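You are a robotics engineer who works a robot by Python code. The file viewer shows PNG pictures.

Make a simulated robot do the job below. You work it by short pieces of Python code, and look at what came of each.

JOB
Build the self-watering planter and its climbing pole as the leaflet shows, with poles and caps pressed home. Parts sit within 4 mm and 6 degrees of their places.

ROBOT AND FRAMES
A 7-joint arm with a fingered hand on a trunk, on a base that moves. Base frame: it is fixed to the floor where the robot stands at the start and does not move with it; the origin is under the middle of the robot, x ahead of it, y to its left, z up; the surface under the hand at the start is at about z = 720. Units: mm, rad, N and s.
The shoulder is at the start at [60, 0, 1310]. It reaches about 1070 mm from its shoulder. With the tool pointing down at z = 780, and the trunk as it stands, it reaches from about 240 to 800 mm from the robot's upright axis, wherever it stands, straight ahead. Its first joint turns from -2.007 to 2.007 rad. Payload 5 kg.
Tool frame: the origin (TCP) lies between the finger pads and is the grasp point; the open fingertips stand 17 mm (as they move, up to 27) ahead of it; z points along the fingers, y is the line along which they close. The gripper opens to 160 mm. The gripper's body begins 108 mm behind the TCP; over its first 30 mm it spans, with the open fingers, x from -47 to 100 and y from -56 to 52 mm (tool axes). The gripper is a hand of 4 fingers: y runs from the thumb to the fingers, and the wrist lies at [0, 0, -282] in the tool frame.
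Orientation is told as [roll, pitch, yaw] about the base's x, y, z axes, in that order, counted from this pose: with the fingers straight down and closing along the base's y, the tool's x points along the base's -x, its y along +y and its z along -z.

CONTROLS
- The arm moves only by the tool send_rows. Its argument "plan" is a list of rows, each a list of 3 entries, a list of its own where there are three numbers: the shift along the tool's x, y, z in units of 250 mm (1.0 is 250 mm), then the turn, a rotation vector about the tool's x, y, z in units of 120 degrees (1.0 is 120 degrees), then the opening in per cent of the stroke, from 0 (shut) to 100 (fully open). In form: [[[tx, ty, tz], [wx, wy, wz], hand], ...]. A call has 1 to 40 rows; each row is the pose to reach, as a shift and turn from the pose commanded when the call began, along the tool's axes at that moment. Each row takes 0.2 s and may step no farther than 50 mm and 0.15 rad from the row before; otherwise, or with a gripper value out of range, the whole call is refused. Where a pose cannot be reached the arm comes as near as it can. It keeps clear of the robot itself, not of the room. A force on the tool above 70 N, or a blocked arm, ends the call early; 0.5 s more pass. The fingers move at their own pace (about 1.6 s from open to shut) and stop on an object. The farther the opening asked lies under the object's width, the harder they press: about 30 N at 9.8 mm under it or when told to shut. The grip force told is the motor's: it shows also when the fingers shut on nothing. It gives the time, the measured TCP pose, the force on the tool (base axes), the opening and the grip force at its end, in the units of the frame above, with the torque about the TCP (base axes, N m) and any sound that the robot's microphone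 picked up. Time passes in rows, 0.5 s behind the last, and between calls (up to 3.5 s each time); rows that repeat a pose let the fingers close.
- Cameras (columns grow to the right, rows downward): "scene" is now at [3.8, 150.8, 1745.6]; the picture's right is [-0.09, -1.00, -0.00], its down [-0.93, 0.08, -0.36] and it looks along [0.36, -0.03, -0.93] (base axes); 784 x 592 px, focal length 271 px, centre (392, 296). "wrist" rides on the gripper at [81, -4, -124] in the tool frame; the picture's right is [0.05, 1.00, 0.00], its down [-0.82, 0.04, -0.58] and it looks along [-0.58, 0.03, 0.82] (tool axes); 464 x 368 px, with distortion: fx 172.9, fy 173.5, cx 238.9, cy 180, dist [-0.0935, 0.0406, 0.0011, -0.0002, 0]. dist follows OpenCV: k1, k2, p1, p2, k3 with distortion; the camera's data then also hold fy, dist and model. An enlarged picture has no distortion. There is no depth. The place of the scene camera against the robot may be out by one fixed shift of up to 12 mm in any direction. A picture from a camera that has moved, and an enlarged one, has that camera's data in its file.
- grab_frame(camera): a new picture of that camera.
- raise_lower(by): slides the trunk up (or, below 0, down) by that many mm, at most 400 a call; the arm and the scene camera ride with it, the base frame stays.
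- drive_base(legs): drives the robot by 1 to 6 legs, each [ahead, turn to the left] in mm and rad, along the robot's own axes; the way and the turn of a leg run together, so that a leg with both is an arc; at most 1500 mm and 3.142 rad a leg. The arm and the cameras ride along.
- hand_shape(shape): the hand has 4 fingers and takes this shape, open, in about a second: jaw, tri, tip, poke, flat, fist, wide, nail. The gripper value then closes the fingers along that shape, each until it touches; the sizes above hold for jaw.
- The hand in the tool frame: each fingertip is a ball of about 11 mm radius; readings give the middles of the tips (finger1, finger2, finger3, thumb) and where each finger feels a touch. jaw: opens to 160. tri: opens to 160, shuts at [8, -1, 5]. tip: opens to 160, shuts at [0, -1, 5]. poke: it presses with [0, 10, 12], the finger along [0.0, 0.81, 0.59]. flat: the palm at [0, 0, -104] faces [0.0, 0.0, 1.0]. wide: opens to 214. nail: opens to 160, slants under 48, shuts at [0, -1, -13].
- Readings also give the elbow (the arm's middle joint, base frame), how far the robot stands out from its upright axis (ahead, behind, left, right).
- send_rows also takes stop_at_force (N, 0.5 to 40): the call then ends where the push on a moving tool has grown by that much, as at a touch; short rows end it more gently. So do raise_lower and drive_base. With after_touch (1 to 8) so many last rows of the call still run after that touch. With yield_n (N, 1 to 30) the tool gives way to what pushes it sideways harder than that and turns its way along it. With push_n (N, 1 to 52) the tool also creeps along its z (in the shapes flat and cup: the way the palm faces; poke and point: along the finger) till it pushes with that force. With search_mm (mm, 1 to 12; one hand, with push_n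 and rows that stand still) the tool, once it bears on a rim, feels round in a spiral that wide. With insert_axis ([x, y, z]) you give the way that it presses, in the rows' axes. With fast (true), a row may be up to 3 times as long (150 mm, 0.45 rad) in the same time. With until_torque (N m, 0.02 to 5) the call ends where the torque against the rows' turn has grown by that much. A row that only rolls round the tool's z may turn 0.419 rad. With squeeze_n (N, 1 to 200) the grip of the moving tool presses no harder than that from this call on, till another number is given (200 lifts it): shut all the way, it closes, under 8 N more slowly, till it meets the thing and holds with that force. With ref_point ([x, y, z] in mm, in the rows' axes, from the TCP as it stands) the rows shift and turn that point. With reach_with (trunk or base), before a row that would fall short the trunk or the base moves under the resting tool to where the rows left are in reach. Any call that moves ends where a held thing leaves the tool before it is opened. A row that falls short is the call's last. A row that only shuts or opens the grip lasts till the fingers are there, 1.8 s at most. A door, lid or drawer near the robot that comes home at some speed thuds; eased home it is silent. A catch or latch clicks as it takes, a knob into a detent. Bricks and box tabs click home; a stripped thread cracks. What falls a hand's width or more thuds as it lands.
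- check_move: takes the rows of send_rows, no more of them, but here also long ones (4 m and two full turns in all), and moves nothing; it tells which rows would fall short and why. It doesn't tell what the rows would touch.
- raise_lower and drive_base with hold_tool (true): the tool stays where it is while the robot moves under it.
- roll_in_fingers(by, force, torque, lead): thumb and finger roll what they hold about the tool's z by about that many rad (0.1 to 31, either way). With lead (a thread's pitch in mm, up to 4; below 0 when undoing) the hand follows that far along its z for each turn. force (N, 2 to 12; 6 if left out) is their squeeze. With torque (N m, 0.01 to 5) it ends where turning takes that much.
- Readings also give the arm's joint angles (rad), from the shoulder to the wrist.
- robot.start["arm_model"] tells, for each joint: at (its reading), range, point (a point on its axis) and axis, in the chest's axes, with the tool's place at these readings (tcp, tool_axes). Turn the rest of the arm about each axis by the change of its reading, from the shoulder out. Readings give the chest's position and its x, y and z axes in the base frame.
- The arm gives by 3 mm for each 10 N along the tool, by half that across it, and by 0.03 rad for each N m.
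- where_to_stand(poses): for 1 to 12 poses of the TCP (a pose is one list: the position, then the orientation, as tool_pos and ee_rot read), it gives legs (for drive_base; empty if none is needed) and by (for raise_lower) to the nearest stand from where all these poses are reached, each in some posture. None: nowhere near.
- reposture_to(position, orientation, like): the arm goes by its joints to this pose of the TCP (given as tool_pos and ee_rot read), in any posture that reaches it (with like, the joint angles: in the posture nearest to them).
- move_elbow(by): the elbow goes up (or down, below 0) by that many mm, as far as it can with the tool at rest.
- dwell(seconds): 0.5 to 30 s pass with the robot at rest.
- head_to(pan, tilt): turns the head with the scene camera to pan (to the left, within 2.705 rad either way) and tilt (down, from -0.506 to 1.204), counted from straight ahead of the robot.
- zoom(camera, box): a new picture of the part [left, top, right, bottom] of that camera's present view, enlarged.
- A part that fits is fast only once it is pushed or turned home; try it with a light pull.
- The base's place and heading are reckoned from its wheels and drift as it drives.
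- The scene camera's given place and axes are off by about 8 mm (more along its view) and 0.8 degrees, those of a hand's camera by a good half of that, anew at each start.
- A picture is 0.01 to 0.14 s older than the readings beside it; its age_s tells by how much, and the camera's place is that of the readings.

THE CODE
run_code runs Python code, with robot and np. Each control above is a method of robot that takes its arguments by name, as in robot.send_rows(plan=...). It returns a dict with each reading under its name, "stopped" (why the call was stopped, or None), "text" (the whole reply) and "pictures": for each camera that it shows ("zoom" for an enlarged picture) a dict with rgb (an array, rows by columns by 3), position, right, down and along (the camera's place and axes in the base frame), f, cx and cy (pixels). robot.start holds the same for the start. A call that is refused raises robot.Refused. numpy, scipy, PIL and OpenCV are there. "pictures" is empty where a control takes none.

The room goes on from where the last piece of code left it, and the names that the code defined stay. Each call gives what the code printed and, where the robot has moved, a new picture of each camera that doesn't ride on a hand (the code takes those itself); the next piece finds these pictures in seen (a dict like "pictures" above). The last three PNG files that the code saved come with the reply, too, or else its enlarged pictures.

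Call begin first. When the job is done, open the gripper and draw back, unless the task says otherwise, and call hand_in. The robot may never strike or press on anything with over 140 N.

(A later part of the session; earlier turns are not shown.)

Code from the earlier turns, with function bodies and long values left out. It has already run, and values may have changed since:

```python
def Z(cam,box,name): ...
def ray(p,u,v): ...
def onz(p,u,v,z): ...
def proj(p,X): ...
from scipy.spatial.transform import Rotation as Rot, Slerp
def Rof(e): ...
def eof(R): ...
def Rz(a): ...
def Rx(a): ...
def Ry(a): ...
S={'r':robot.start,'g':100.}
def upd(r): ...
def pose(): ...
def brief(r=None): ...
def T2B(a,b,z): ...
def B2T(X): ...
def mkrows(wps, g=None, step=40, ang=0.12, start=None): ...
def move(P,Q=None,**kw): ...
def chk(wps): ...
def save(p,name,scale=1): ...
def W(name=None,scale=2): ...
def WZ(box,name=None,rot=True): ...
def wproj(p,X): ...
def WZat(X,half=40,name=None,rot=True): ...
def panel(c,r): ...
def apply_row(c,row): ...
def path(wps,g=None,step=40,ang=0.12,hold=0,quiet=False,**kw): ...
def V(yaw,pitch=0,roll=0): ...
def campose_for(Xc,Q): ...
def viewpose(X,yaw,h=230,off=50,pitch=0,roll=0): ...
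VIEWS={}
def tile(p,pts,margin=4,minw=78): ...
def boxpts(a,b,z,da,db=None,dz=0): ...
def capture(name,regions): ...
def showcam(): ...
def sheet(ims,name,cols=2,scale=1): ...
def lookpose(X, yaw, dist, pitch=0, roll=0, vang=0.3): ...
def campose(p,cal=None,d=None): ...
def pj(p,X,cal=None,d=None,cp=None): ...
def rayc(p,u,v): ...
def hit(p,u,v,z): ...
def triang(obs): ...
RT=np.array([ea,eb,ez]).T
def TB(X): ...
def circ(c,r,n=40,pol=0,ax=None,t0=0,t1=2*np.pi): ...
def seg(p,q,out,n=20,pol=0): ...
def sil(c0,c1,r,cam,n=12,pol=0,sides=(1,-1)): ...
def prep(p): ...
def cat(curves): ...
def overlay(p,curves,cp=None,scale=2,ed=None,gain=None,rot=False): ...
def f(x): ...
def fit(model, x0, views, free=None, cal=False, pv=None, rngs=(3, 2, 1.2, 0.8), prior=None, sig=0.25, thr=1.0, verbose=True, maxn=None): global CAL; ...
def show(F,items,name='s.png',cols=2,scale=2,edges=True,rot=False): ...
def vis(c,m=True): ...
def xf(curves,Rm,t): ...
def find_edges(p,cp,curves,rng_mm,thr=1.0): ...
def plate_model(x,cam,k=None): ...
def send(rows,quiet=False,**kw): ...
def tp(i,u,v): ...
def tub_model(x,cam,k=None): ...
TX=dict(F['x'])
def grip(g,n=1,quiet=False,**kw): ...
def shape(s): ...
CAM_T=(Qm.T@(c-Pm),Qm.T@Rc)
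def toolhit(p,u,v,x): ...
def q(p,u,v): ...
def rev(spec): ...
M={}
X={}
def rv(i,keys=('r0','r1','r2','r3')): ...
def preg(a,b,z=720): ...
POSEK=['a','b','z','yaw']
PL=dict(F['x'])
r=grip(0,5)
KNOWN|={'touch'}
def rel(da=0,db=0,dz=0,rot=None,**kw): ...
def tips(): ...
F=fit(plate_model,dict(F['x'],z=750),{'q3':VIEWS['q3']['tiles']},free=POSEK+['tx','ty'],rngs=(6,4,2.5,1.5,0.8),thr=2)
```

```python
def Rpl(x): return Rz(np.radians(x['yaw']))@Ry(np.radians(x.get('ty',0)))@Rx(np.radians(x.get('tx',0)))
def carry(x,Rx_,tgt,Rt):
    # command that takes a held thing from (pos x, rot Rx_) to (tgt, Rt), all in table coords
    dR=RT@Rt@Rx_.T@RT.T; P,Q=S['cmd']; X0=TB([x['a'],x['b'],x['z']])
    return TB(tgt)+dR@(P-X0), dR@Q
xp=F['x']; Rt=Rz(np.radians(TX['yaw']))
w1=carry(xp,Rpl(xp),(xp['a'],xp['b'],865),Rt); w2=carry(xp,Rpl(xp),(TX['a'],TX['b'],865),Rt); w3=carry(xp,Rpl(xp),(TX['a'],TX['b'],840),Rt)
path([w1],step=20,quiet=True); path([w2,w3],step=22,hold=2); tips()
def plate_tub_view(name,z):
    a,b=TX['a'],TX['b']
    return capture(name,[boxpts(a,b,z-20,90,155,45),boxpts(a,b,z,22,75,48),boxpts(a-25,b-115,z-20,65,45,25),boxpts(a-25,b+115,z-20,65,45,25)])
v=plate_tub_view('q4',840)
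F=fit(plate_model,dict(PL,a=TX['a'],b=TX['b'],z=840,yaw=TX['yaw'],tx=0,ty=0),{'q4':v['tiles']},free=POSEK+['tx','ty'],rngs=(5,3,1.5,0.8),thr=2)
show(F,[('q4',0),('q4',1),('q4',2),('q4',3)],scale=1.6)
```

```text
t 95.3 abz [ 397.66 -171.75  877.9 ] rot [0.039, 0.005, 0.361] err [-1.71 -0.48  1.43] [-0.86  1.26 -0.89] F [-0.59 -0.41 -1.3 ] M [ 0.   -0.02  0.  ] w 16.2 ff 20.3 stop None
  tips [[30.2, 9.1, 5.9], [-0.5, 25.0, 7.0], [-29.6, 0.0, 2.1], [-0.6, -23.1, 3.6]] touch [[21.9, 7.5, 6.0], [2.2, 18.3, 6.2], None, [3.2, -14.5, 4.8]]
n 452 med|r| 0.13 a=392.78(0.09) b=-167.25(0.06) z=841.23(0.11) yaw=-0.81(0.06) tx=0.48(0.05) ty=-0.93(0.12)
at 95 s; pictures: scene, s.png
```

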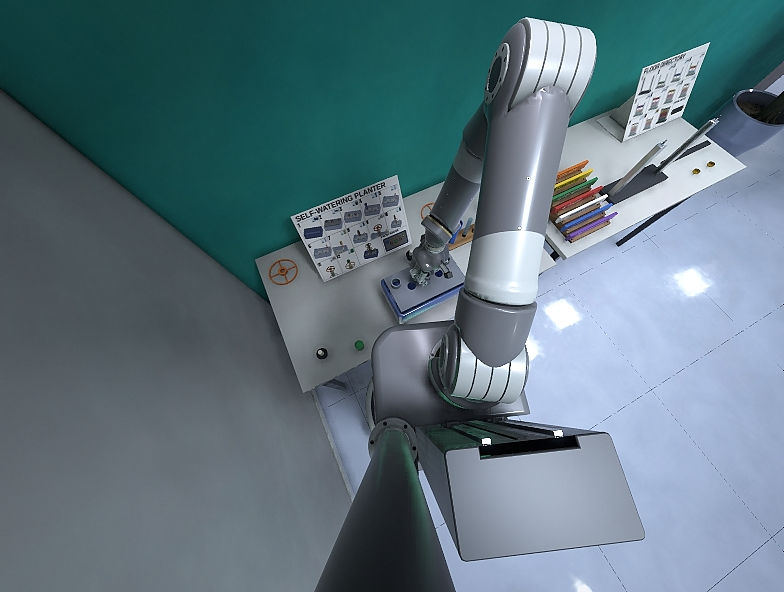

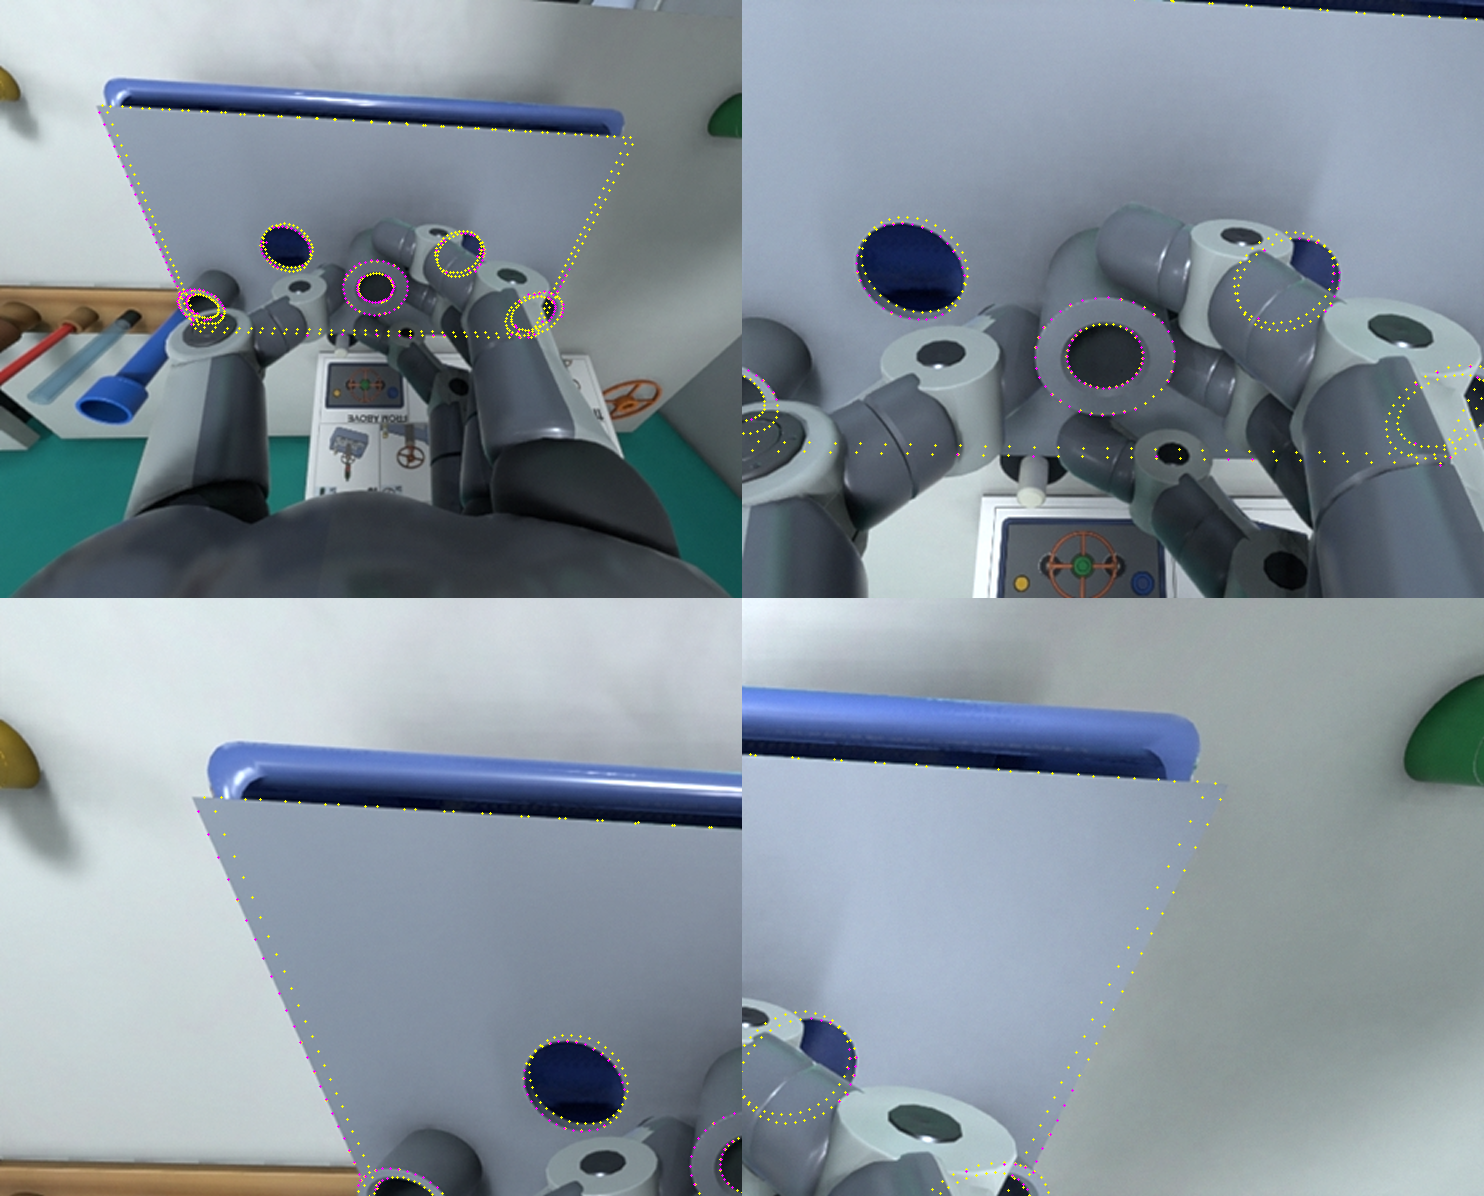

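```python
xp=F['x']; move(*carry(xp,Rpl(xp),(TX['a'],TX['b'],828),Rt),step=8,hold=2)
v=plate_tub_view('q5',828)
F=fit(plate_model,dict(PL,a=TX['a'],b=TX['b'],z=828,yaw=TX['yaw'],tx=0,ty=0),{'q5':v['tiles']},free=POSEK+['tx','ty'],rngs=(4,2.5,1.5,0.8),thr=2)
sheet([overlay(v['tiles'][i],tub_model(TX,B2T(campose(v['tiles'][i])[0])),scale=2) for i in (2,3)],'s.png',2)
```

```text
t 96.2 abz [ 398.31 -173.63  864.2 ] rot [0.029, 0.018, 0.361] err [-0.66 -0.51  0.75] [-1.05 -2.63 -4.61] F [-0.11  0.8  -1.9 ] M [0.01 0.04 0.  ] w 16.2 ff 19.5 stop None
n 451 med|r| 0.26 a=390.23(0.11) b=-171.34(0.08) z=830.63(0.10) yaw=-0.47(0.07) tx=0.58(0.05) ty=-0.05(0.12)
at 96 s; pictures: scene, s.png
```

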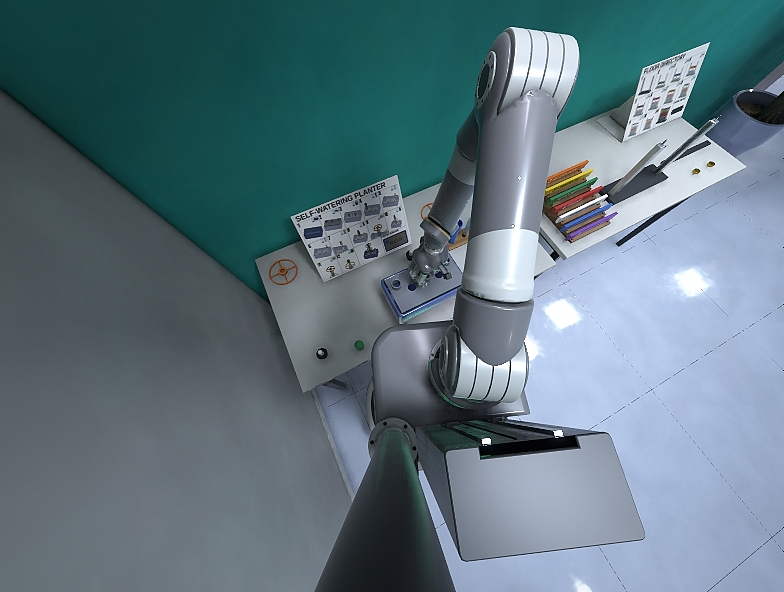

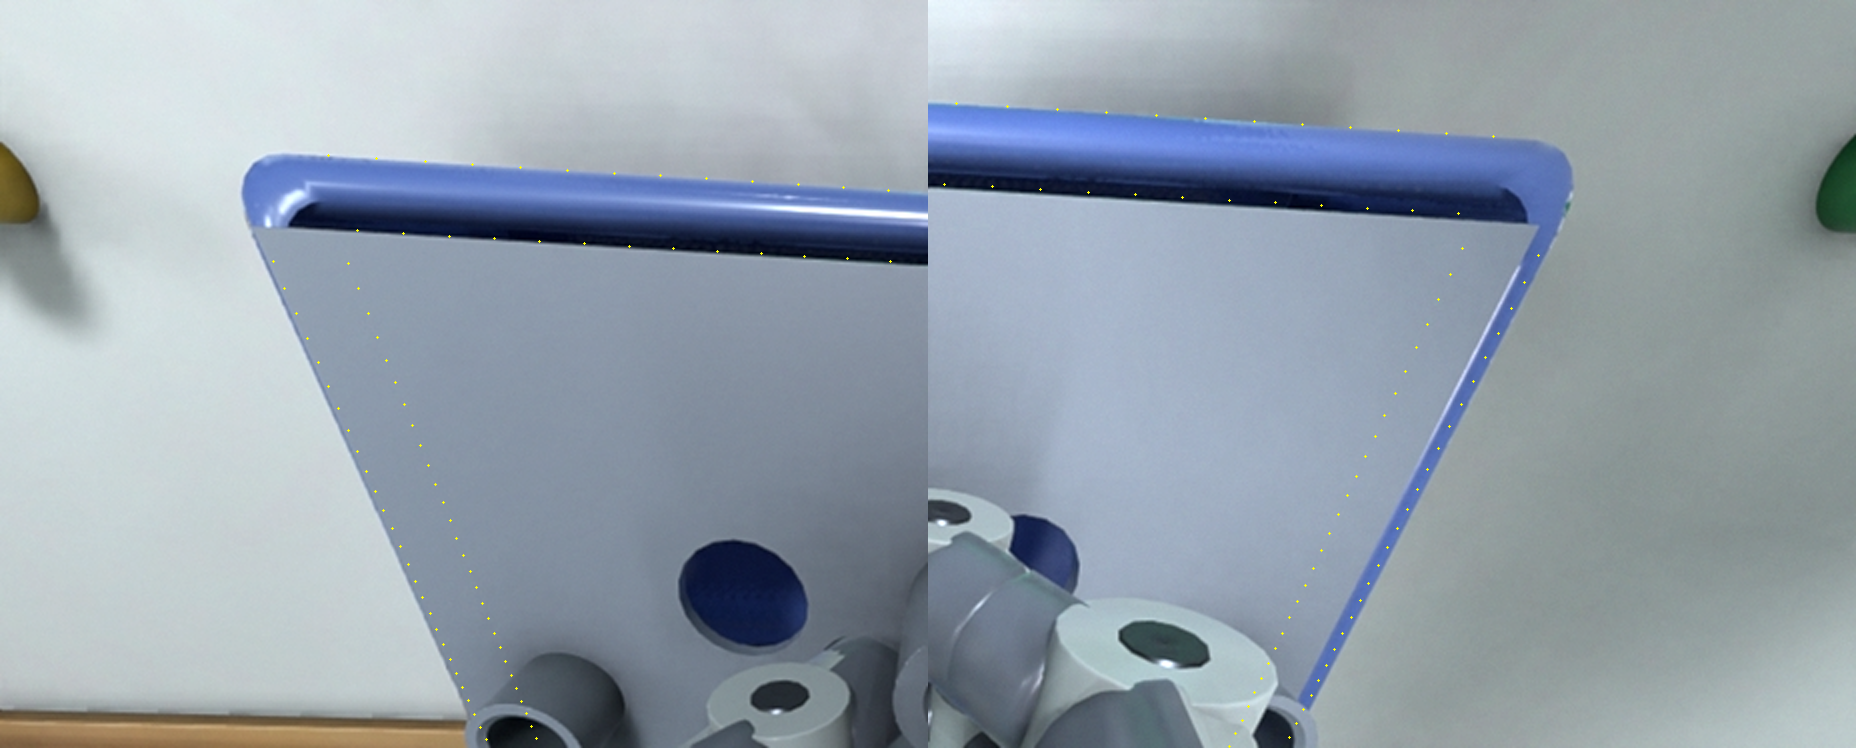

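```python
def tub_model(x,cam,k=None):
    Rm=Rz(np.radians(x['yaw'])); t=np.array([x['a'],x['b'],x['z']]); cl=Rm.T@(cam-t); L,Wd,r=x['L']/2,x['W']/2,x['r']; cs=[]
    for p,q,o in (((-Wd,-L+12),(-Wd,L-12),(-1,0)),((Wd,-L+12),(Wd,L-12),(1,0)),((-Wd+12,-L),(Wd-12,-L),(0,-1)),((-Wd+12,L),(Wd-12,L),(0,1))):
        fc=(cl[:2]-p)@np.array(o)/cl[2]
        ss=sil(p+(0,),q+(0,),r,cl,30); ss.sort(key=lambda s:-(s[2][0,:2]@np.array(o)))
        cs.append(vis(ss[0],fc<0.04))
    return xf(cs,Rm,t)
FT=fit(tub_model,dict(TX,z=815),{'q5':v['tiles'][2:]},free=POSEK,rngs=(3,1.5,0.8),thr=3)
show(FT,[('q5',0),('q5',1)])
print('plate - tub',[round(F['x'][k]-FT['x'][k],2) for k in POSEK])
```

```text
n 73 med|r| 0.06 a=392.45(0.11) b=-169.62(0.11) z=814.85(0.12) yaw=-0.54(0.07)
plate - tub [np.float64(-2.21), np.float64(-1.72), np.float64(15.78), np.float64(0.07)]
at 96 s; pictures: s.png
```

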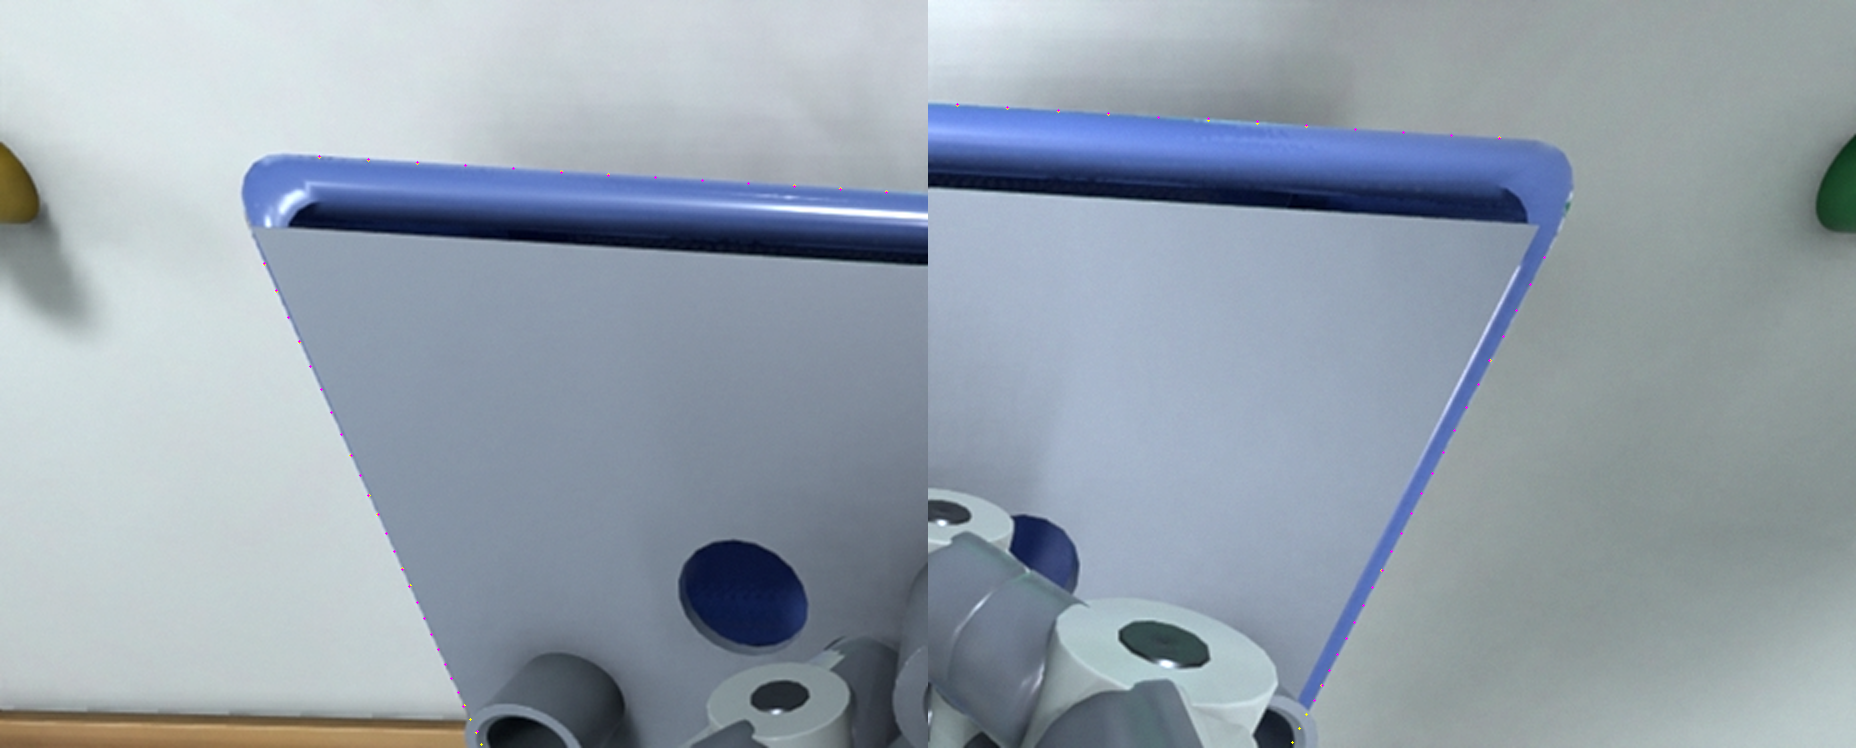

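```python
xp=F['x']; move(*carry(xp,Rpl(xp),(FT['x']['a']-0.2,FT['x']['b'],xp['z']-3),Rt),step=8,hold=1)
def both(name,z):
    v=plate_tub_view(name,z)
    F=fit(plate_model,dict(PL,a=TX['a'],b=TX['b'],z=z,yaw=TX['yaw'],tx=0,ty=0),{name:v['tiles']},free=POSEK+['tx','ty'],rngs=(5,2.5,1.5,0.8),thr=2)
    FT=fit(tub_model,dict(TX),{name:v['tiles'][2:]},free=POSEK,rngs=(4,1.5,0.8),thr=3)
    print('plate - tub',np.array([F['x'][k]-FT['x'][k] for k in POSEK])); return F,FT
F,FT=both('q6',826)
rel(dz=-14,step=3,hold=2,stop_at_force=3); print(S['r'].get('mean force'))
F,FT=both('q7',812)
show(F,[('q7',2),('q7',3)])
```

```text
t 96.8 abz [ 401.28 -171.05  862.3 ] rot [0.022, 0.02, 0.36] err [0.4  0.14 1.69] [ 1.7   0.05 -2.63] F [ 0.39 -1.45 -2.  ] M [ 0.01 -0.03  0.  ] w 16.1 ff 19.9 stop None
n 413 med|r| 0.14 a=393.90(0.11) b=-169.37(0.06) z=825.39(0.12) yaw=-0.61(0.06) tx=-0.46(0.07) ty=0.14(0.16)
n 75 med|r| 0.06 a=392.69(0.11) b=-171.38(0.11) z=812.08(0.12) yaw=-0.50(0.07)
plate - tub [ 1.21  2.01 13.32 -0.11]
t 98.4 abz [ 401.65 -171.19  847.  ] rot [0.021, 0.021, 0.363] err [ 0.77 -0.01  0.39] [0.41 0.63 0.39] F [-0.52 -0.22 -2.1 ] M [ 0.05 -0.01  0.04] w 16.1 ff 20.2 stop None
[-0.7, -0.18, -1.4]
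n 408 med|r| 0.14 a=393.88(0.12) b=-168.87(0.06) z=811.66(0.13) yaw=-0.54(0.06) tx=-0.30(0.07) ty=0.28(0.17)
n 66 med|r| 0.09 a=392.55(0.11) b=-170.27(0.14) z=813.07(0.14) yaw=-0.49(0.07)
plate - tub [ 1.33  1.39 -1.41 -0.05]
at 98 s; pictures: scene, s.png
```

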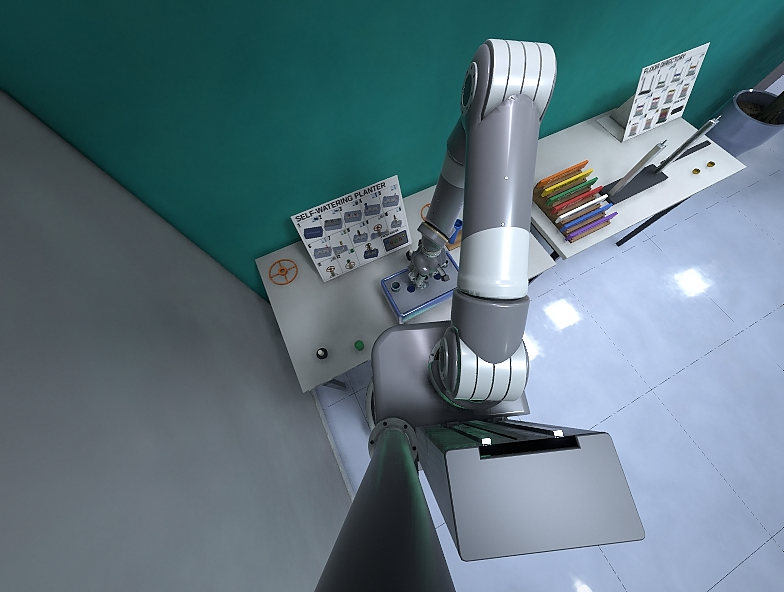

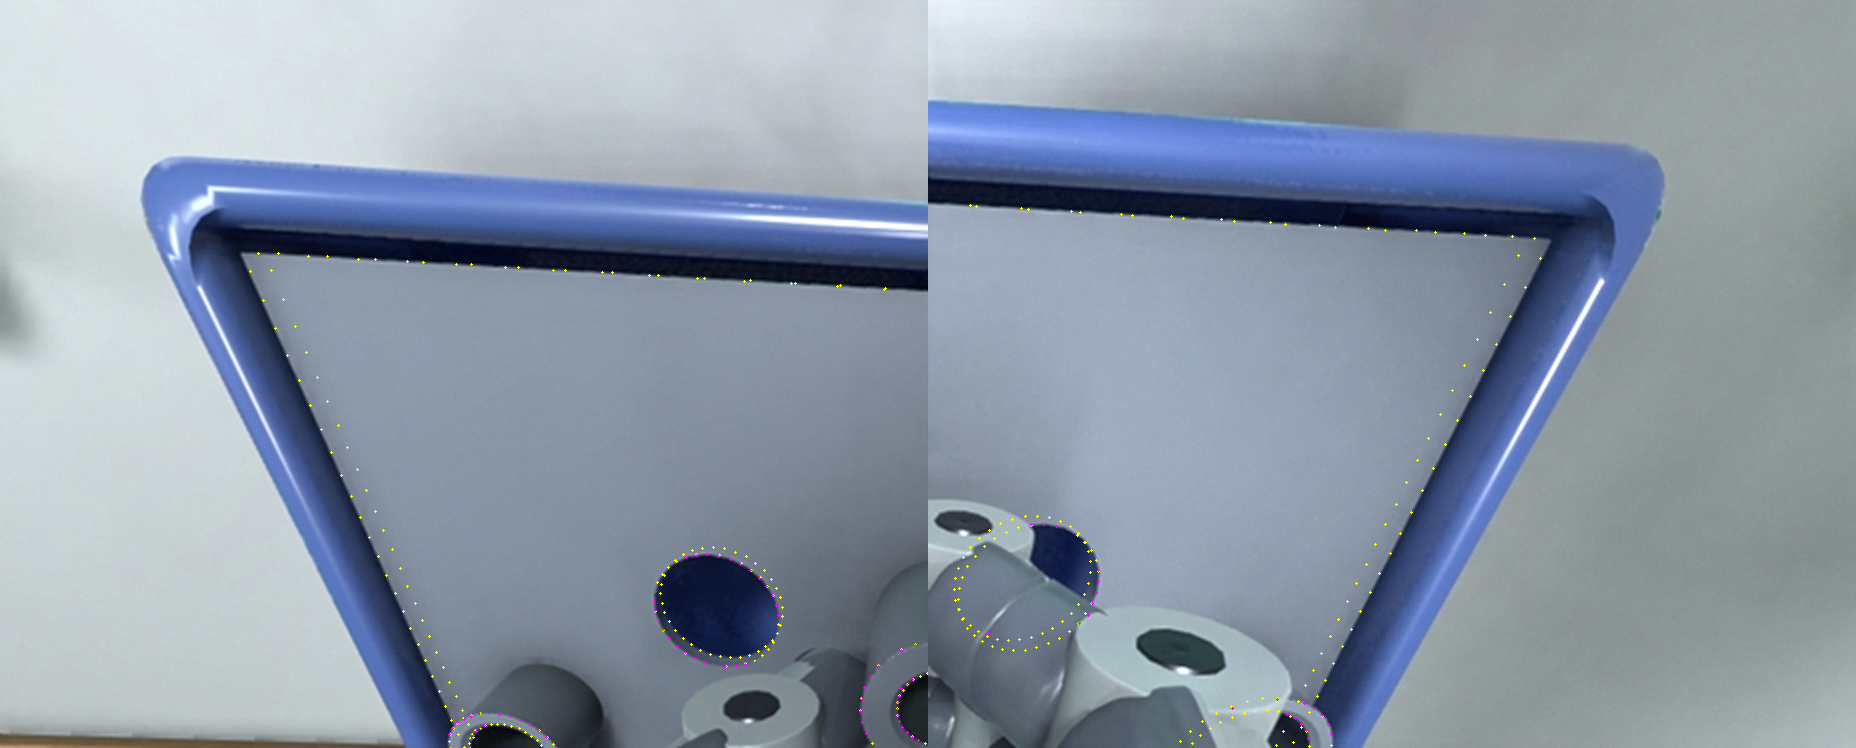

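```python
rel(da=-0.8,db=-0.8,dz=-30,step=4,hold=2,stop_at_force=3); print(S['r'].get('mean force'))
if not S['r']['stopped']:
    rel(dz=-30,step=2,hold=2,stop_at_force=3); print(S['r'].get('mean force'))
r=upd(robot.dwell(seconds=0.5)); print(r['force'],r.get('mean force'),r['moment']); tips()
F,FT=both('q8',pose()[0][2]-35.5)
show(F,[('q8',0),('q8',1)],scale=1.6)
```

```text
t 100.6 abz [ 400.26 -171.71  817.6 ] rot [0.021, 0.021, 0.363] err [0.03 0.27 0.91] [0.33 0.51 0.31] F [-0.24 -0.33 -2.8 ] M [-0.03 -0.02  0.01] w 16.2 ff 19.8 stop None
[-0.52, -0.32, -2.17]
t 103.1 abz [ 399.94 -171.16  799.9 ] rot [0.02, 0.021, 0.36] err [-0.29  0.83 13.21] [-0.6   0.15 -2.67] F [-0.11 -0.82 -0.9 ] M [-0.04  0.01  0.  ] w 16.2 ff 20.2 stop stopped in row 10: the force on the tool changed by as much as was asked; the commanded pose now lies on the row's line, as far along as the tool got
   >> stopped in row 10: the force on the tool changed by as much as was asked; the commanded pose now lies on the row's line, as far along as the tool got
None
[-0.9, 0.5, -2.4] [0.28, 0.39, -1.72] [-0.05, 0.01, 0.01]
  tips [[30.2, 9.1, 5.9], [0.2, 25.5, 6.1], [-29.6, 0.0, 2.1], [-0.6, -23.1, 3.6]] touch [[22.4, 7.4, 6.2], [1.0, 18.8, 6.1], None, [2.5, -14.7, 3.4]]
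n 415 med|r| 0.14 a=392.14(0.12) b=-170.31(0.06) z=764.26(0.13) yaw=-0.77(0.05) tx=0.00(0.06) ty=-0.25(0.17)
n 44 med|r| 0.04 a=391.22(0.11) b=-169.58(0.18) z=813.90(0.13) yaw=-0.61(0.08)
plate - tub [  0.92  -0.72 -49.64  -0.16]
at 104 s; pictures: scene, s.png
```

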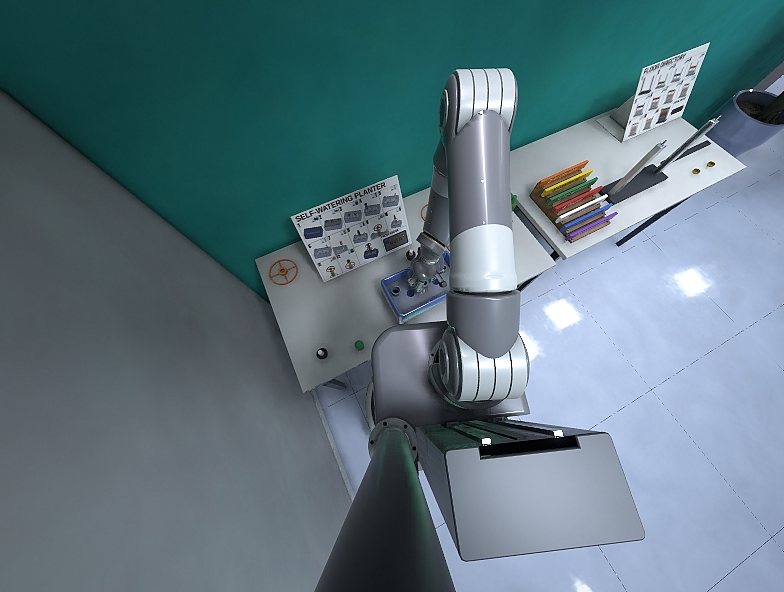

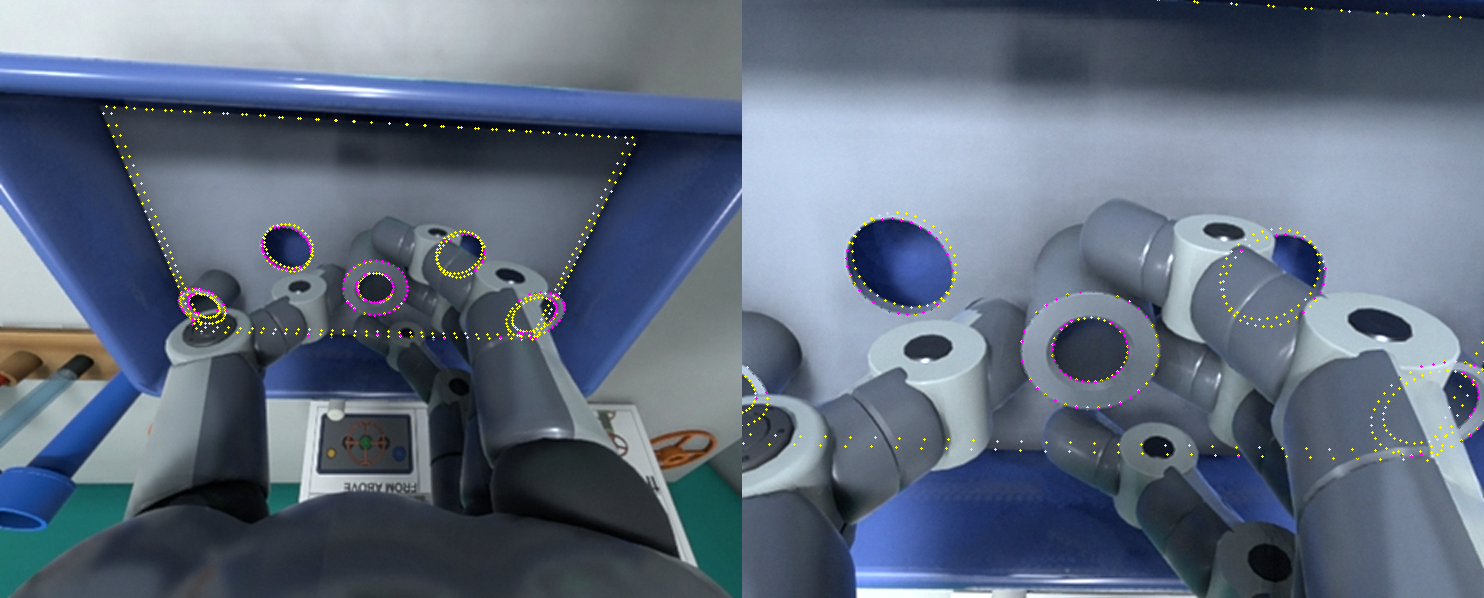

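```python
rel(dz=-1.2,hold=3); print(S['r'].get('mean force'))
if S['r']['mean force'][2]>-0.5:
    grip(36,3); tips()
    rel(dz=70,step=15,hold=1)
    grip(100,1,quiet=True)
    move(T2B(400,-169,890),V(0),hold=1)
    v=capture('q9',preg(392,-169,760)+[boxpts(392-25,-169-115,800,65,45,25),boxpts(392-25,-169+115,800,65,45,25)])
    F=fit(plate_model,dict(PL,a=392,b=-169.5,z=763.5,yaw=-0.6,tx=0,ty=0,noedge=1),{'q9':v['tiles'][:4]},free=POSEK+['tx','ty'],rngs=(4,2.5,1.5,0.8),thr=2)
    FT=fit(tub_model,dict(TX),{'q9':v['tiles'][4:]+v['tiles'][:1]},free=POSEK,rngs=(4,1.5,0.8),thr=3)
    show(F,[('q9',0),('q9',1)],scale=1.6)
```

```text
t 104.5 abz [ 400.04 -171.19  799.6 ] rot [0.02, 0.021, 0.36] err [ 0.09 -0.04  0.9 ] [0. 0. 0.] F [-1.19  0.26  3.5 ] M [ 0.01  0.07 -0.01] w 16.2 ff 19.9 stop None
[0.36, 0.18, 3.0]
t 106.7 abz [ 400.17 -171.14  799.8 ] rot [0.02, 0.021, 0.36] err [0.22 0.02 1.1 ] [0. 0. 0.] F [-0.3   0.33 -0.2 ] M [ 0.05  0.02 -0.02] w 58.2 ff 0.2 stop None
  tips [[30.1, 39.2, 5.9], [-0.1, 39.7, 7.0], [-30.0, 39.7, 6.7], [-0.4, -42.0, 4.6]] touch None
t 108.1 abz [ 398.81 -171.57  870.4 ] rot [0.02, 0.02, 0.363] err [-1.24 -0.42  1.15] [ 0.35 -0.94  3.  ] F [-0.59 -0.41  0.2 ] M [ 0.01 -0.03 -0.01] w 58.2 ff 0.1 stop None
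t 110.4 abz [ 400.17 -167.91  889.8 ] rot [0.002, 0.0, 0.38] err [ 0.17  1.09 -0.2 ] [1.86 0.74 0.  ] F [-0.78 -0.33 -1.1 ] M [-0.03 -0.03  0.01] w 159.6 ff 0.0 stop None
n 573 med|r| 0.10 a=394.34(0.10) b=-169.24(0.05) z=765.75(0.15) yaw=-0.64(0.04) tx=-0.03(0.07) ty=-0.21(0.15)
n 144 med|r| 0.10 a=393.07(0.07) b=-170.55(0.11) z=812.81(0.12) yaw=-0.58(0.05)
at 110 s; pictures: scene, s.png
```

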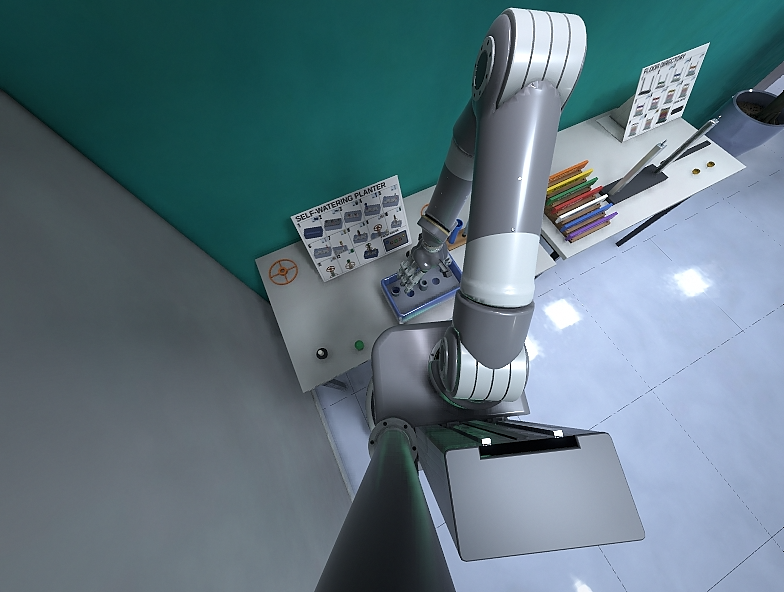

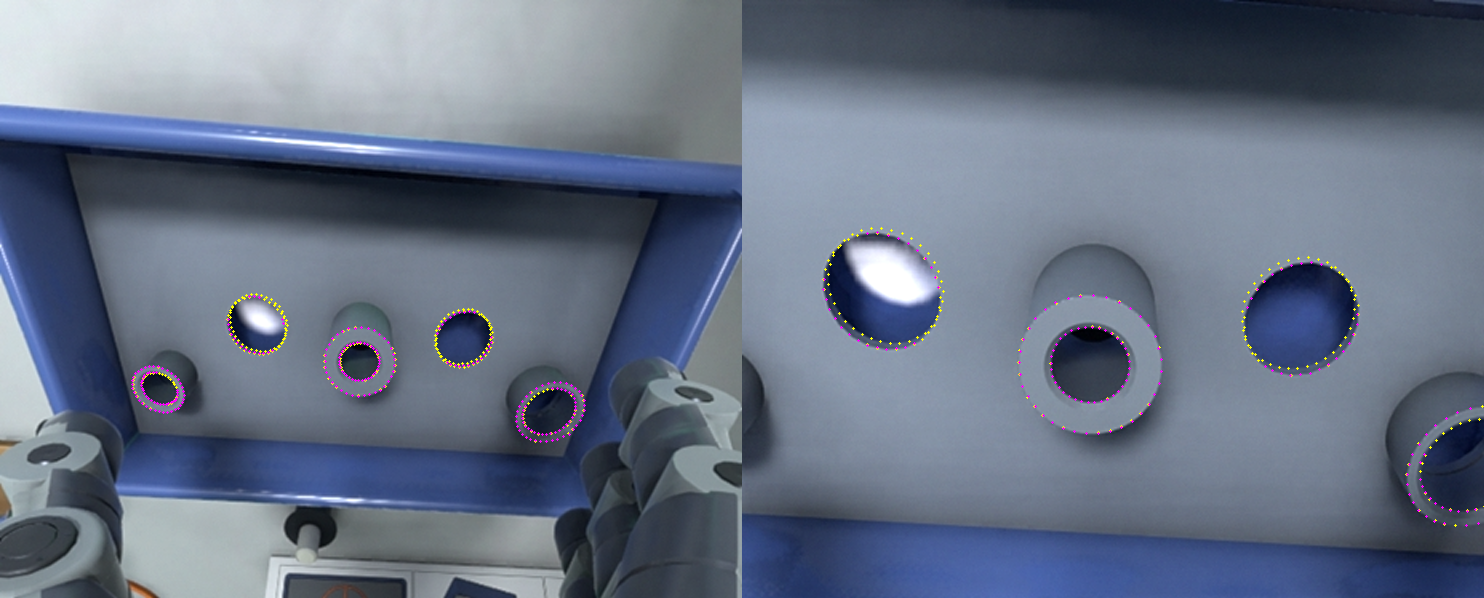

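```python
PT=dict(F['x'],a=393.4,b=-168.5,z=765.0,tx=0,ty=0)
WREG=[boxpts(556,-205,720,25,25,60)]
move(T2B(545,-205,880),V(0),hold=1); capture('w0',WREG)
move(T2B(520,-170,880),V(-0.9),hold=1); capture('w1',WREG)
move(T2B(490,-205,890),V(0,-0.3),hold=1); capture('w2',WREG)
sheet([overlay(VIEWS['w%d'%i]['tiles'][0],None,scale=1.3) for i in range(3)],'s.png',3)
```

```text
t 111.7 abz [ 545.03 -205.31  878.9 ] rot [0.002, 0.002, 0.38] err [ 0.03 -0.31 -1.1 ] [ 1.12  2.6  -0.  ] F [-0.15  0.17 -0.7 ] M [-0.   -0.03  0.  ] w 159.6 ff 0.0 stop None
t 113.6 abz [ 519.83 -169.72  878.7 ] rot [-0.002, -0.004, -0.524] err [-0.17  0.28 -1.3 ] [-3.73 -2.47 -4.  ] F [ 0.15 -0.71 -0.7 ] M [-0.03  0.02  0.04] w 159.6 ff 0.1 stop None
t 115.7 abz [ 490.95 -204.81  890.6 ] rot [-0.005, -0.298, 0.388] err [0.95 0.19 0.6 ] [-5.18  0.06  6.53] F [ 0.48  0.13 -0.3 ] M [-0.03  0.   -0.02] w 159.6 ff 0.1 stop None
at 116 s; pictures: scene, s.png
```

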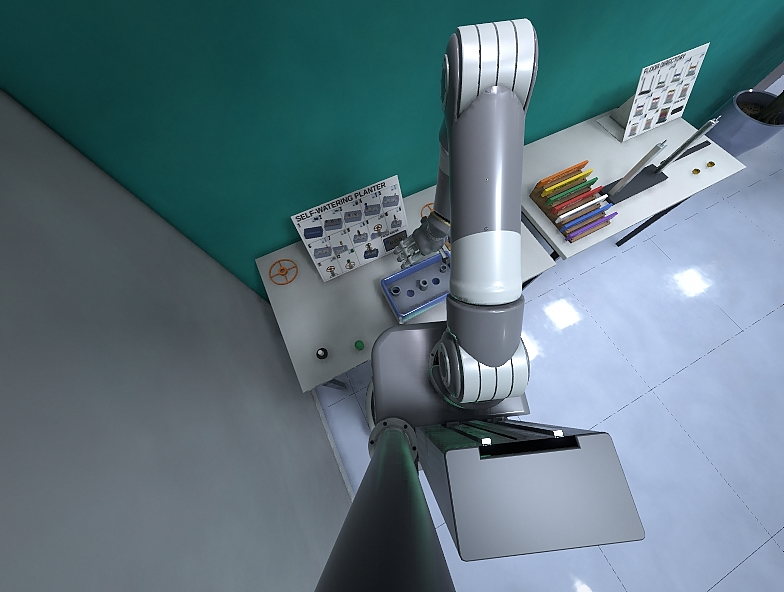

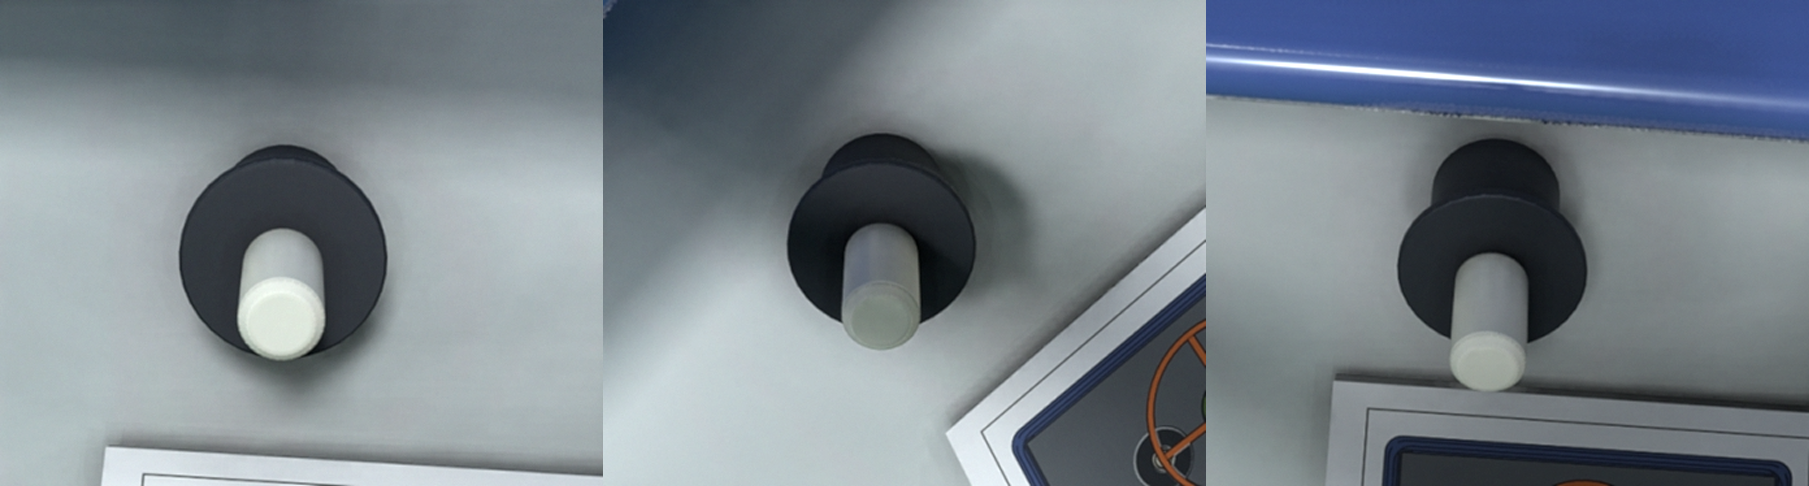

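```python
wt=[VIEWS['w%d'%i]['tiles'][0] for i in range(3)]
top=triang([(wt[0],281/1.3,322/1.3),(wt[1],(881-603)/1.3,318/1.3),(wt[2],(1487-1206)/1.3,365/1.3)]); fl=triang([(wt[0],283/1.3,258/1.3),(wt[1],(881-603)/1.3,246/1.3),(wt[2],(1492-1206)/1.3,272/1.3)]); print(top,fl)
M['wick']=rev(lambda x:[('r',-1.5,x['r'],'far'),('c',-x['H']+2,-4,x['r'],8),('r',-x['H'],x['r'],'near'),('r',-x['H']-0.7,x['R'],'far'),('r',-x['H']-x['t'],x['R'],'near'),('r',-x['L'],x['rc'],'near')])
F=fit(M['wick'],dict(a=top[0][0],b=top[0][1],z=top[0][2],r=8,H=top[0][2]-fl[0][2],R=21,t=2,L=top[0][2]-720.4,rc=14.5),{'w%d'%i:[wt[i]] for i in range(3)},pv=(0.8,0.0012),rngs=(3,2,1,0.7),thr=2,prior=dict(t=(2,1)))
X['wick']=dict(F['x']); show(F,[('w0',0),('w1',0),('w2',0)],cols=3,scale=1.3)
```

```text
(array([ 555.11, -202.01,  781.39]), [0.33, 0.81, 0.69]) (array([ 554.62, -201.91,  751.52]), [0.58, 0.88, 0.86])
n 240 med|r| 0.08 a=554.88(1.08) b=-202.08(0.57) z=782.33(1.79) r=7.89(0.10) H=27.53(0.51) R=20.32(0.23) t=2.69(0.60) L=59.09(0.99) rc=14.87(0.34)
at 116 s; pictures: s.png
```

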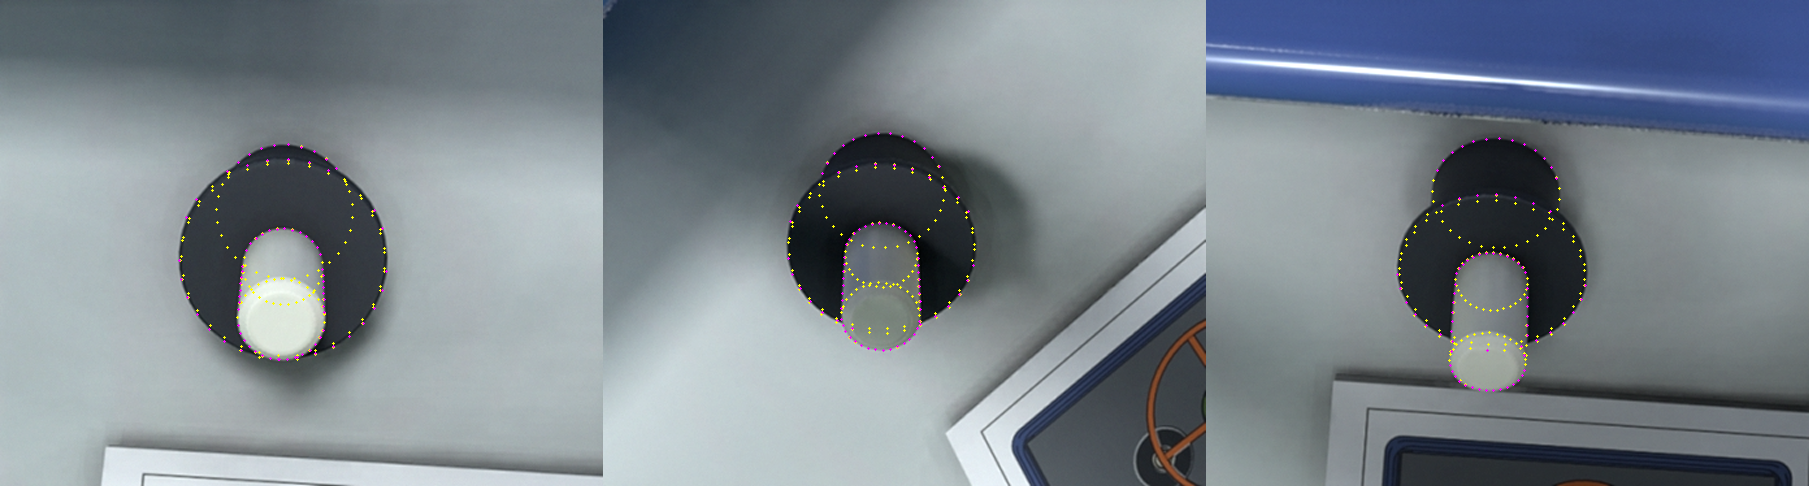

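```python
F=fit(M['wick'],dict(X['wick'],z=780.4,L=60),{'w%d'%i:[wt[i]] for i in range(3)},free=['a','b','r','H','R','t','rc'],pv=(0.8,0.0012),rngs=(2,1,0.7),thr=2,prior=dict(t=(3,1)))
X['wick']=dict(F['x']); xw=X['wick']
def intool(Xt,p):
    # point (table coords, measured in picture p) -> tool frame through the calibrated camera mount
    c,Rc=campose(p); return CAM_T[0]+CAM_T[1]@(Rc.T@(TB(Xt)-c))
# mean camera mount over all views so far
cs_=[];rs_=[]
for v in VIEWS.values():
    c,Rc=campose(v['full']); Pm=np.array(v['r']['tool_pos']); Qm=Rof(v['r']['ee_rot']); cs_.append(Qm.T@(c-Pm)); rs_.append(Qm.T@Rc)
CAM_T=(np.mean(cs_,0),Rot.from_matrix(np.array(rs_)).mean().as_matrix()); print(CAM_T[0],np.std(cs_,0))
def look(model,x0,regs,free=('a','b','z'),name=None,rngs=(3,1.5,0.8),thr=2,prior=None,verbose=True):
    name=name or 'v%d'%len(VIEWS); v=capture(name,regs)
    F=fit(model,x0,{name:v['tiles']},free=list(free),rngs=rngs,thr=thr,prior=prior,verbose=verbose); F['name']=name; F['p']=v['tiles'][0]
    return F
def abz(x): return np.array([x['a'],x['b'],x['z']])
def around(x,r,lo,hi=0): return boxpts(x['a'],x['b'],x['z']-lo,r,r,lo+hi)
grip(28,1,quiet=True)
move(T2B(xw['a'],xw['b']+1,815),V(0),hold=1)
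F=look(M['wick'],xw,[around(xw,24,62,3)],free='ab'); print('in tool',intool(abz(F['x']),F['p']))
move(T2B(xw['a'],xw['b']+1,775.5),V(0),step=6,hold=1,stop_at_force=4)
F=look(M['wick'],xw,[around(xw,34,62,3)],free='ab'); print('in tool',intool(abz(F['x']),F['p'])); tips()
show(F,[(F['name'],0)],cols=1)
```

```text
n 241 med|r| 0.07 a=555.87(0.58) b=-202.33(0.52) r=7.98(0.08) H=27.48(0.45) R=20.40(0.17) t=3.20(0.57) rc=14.83(0.18)
[  86.01    0.53 -124.29] [0.88 1.06 0.91]
t 119.6 abz [ 556.31 -200.23  815.6 ] rot [0.003, 0.001, 0.381] err [0.45 1.1  0.6 ] [2.41 2.04 1.  ] F [ 0.71 -1.47 -0.3 ] M [ 0.01 -0.01 -0.02] w 45.6 ff 0.0 stop None
n 82 med|r| 0.09 a=555.06(0.14) b=-202.44(0.11)
in tool [ 0.71 -1.08 33.34]
t 121.5 abz [ 555.67 -202.67  776.4 ] rot [0.001, 0.0, 0.381] err [-0.2  -1.33  0.9 ] [0.93 0.37 1.  ] F [0.56 0.32 0.3 ] M [ 0.02 -0.02 -0.01] w 45.6 ff 0.1 stop None
n 79 med|r| 0.13 a=555.56(0.15) b=-202.33(0.11)
in tool [ 0.47 -0.56 -4.63]
  tips [[30.4, 33.2, 5.7], [0.1, 33.0, 6.1], [-29.6, 33.4, 5.6], [0.1, -34.9, 4.0]] touch None
at 122 s; pictures: scene, s.png
```

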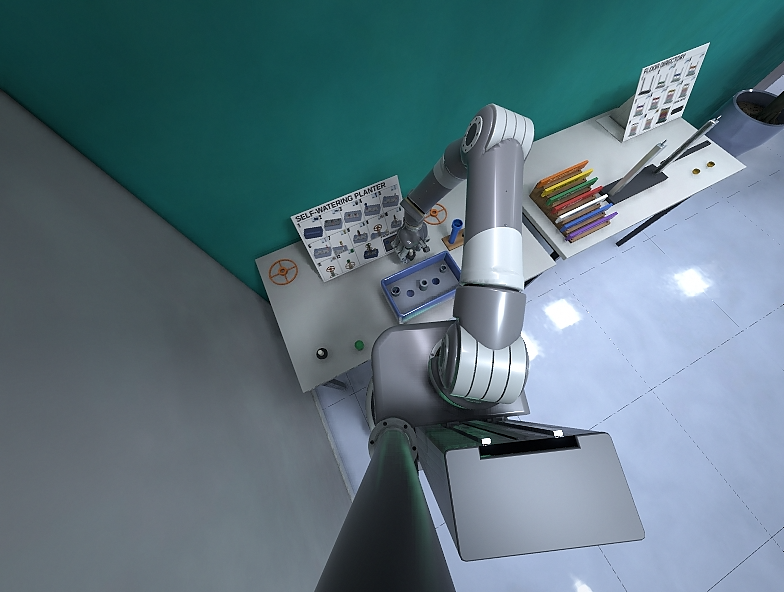

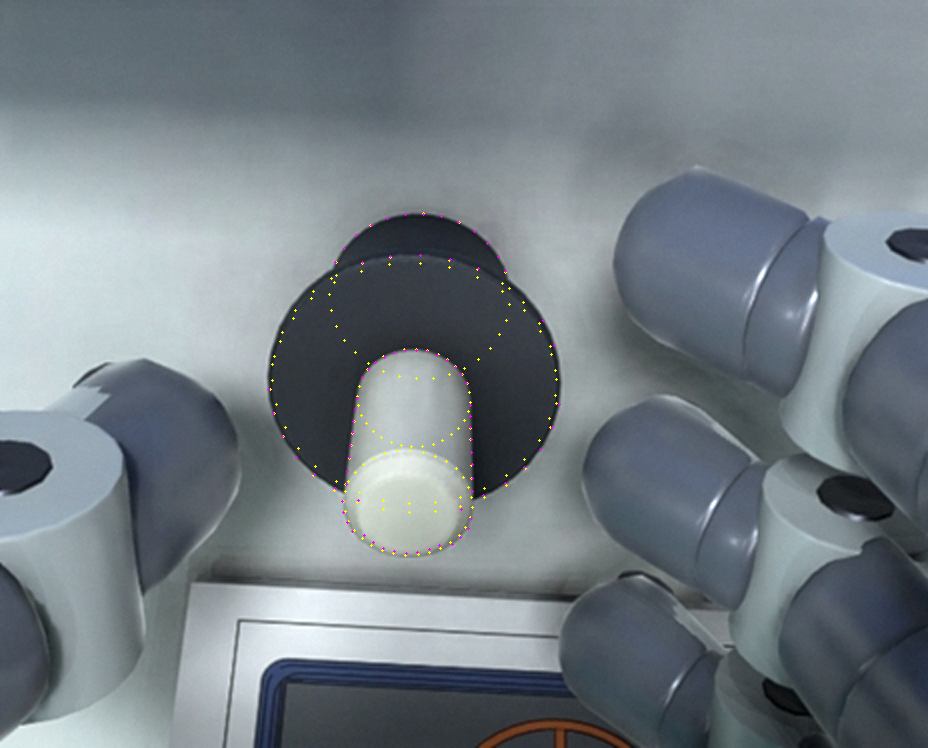

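```python
grip(6,6,squeeze_n=10); tips()
F=look(M['wick'],dict(xw,ta=0,tb=0),[around(xw,34,62,3)],free=['a','b','z','ta','tb']); 
show(F,[(F['name'],0)],cols=1)
```

```text
t 124.0 abz [ 555.67 -202.67  776.6 ] rot [0.003, 0.0, 0.38] err [-0.16 -1.06  0.92] [ 2.6   1.04 -0.2 ] F [ 1.04 -0.63  1.7 ] M [ 0.02 -0.03  0.  ] w 11.5 ff 7.0 stop None
  tips [[30.1, 11.0, 5.4], [-0.3, 18.2, 6.6], [-29.9, 12.4, 4.3], [-0.1, -16.2, 3.1]] touch [None, [1.0, 9.5, 6.4], None, [-0.1, -6.4, 4.0]]
n 54 med|r| 0.08 a=557.18(1.28) b=-198.89(0.26) z=778.68(1.62) ta=0.40(0.85) tb=5.38(0.53)
at 124 s; pictures: scene, s.png
```

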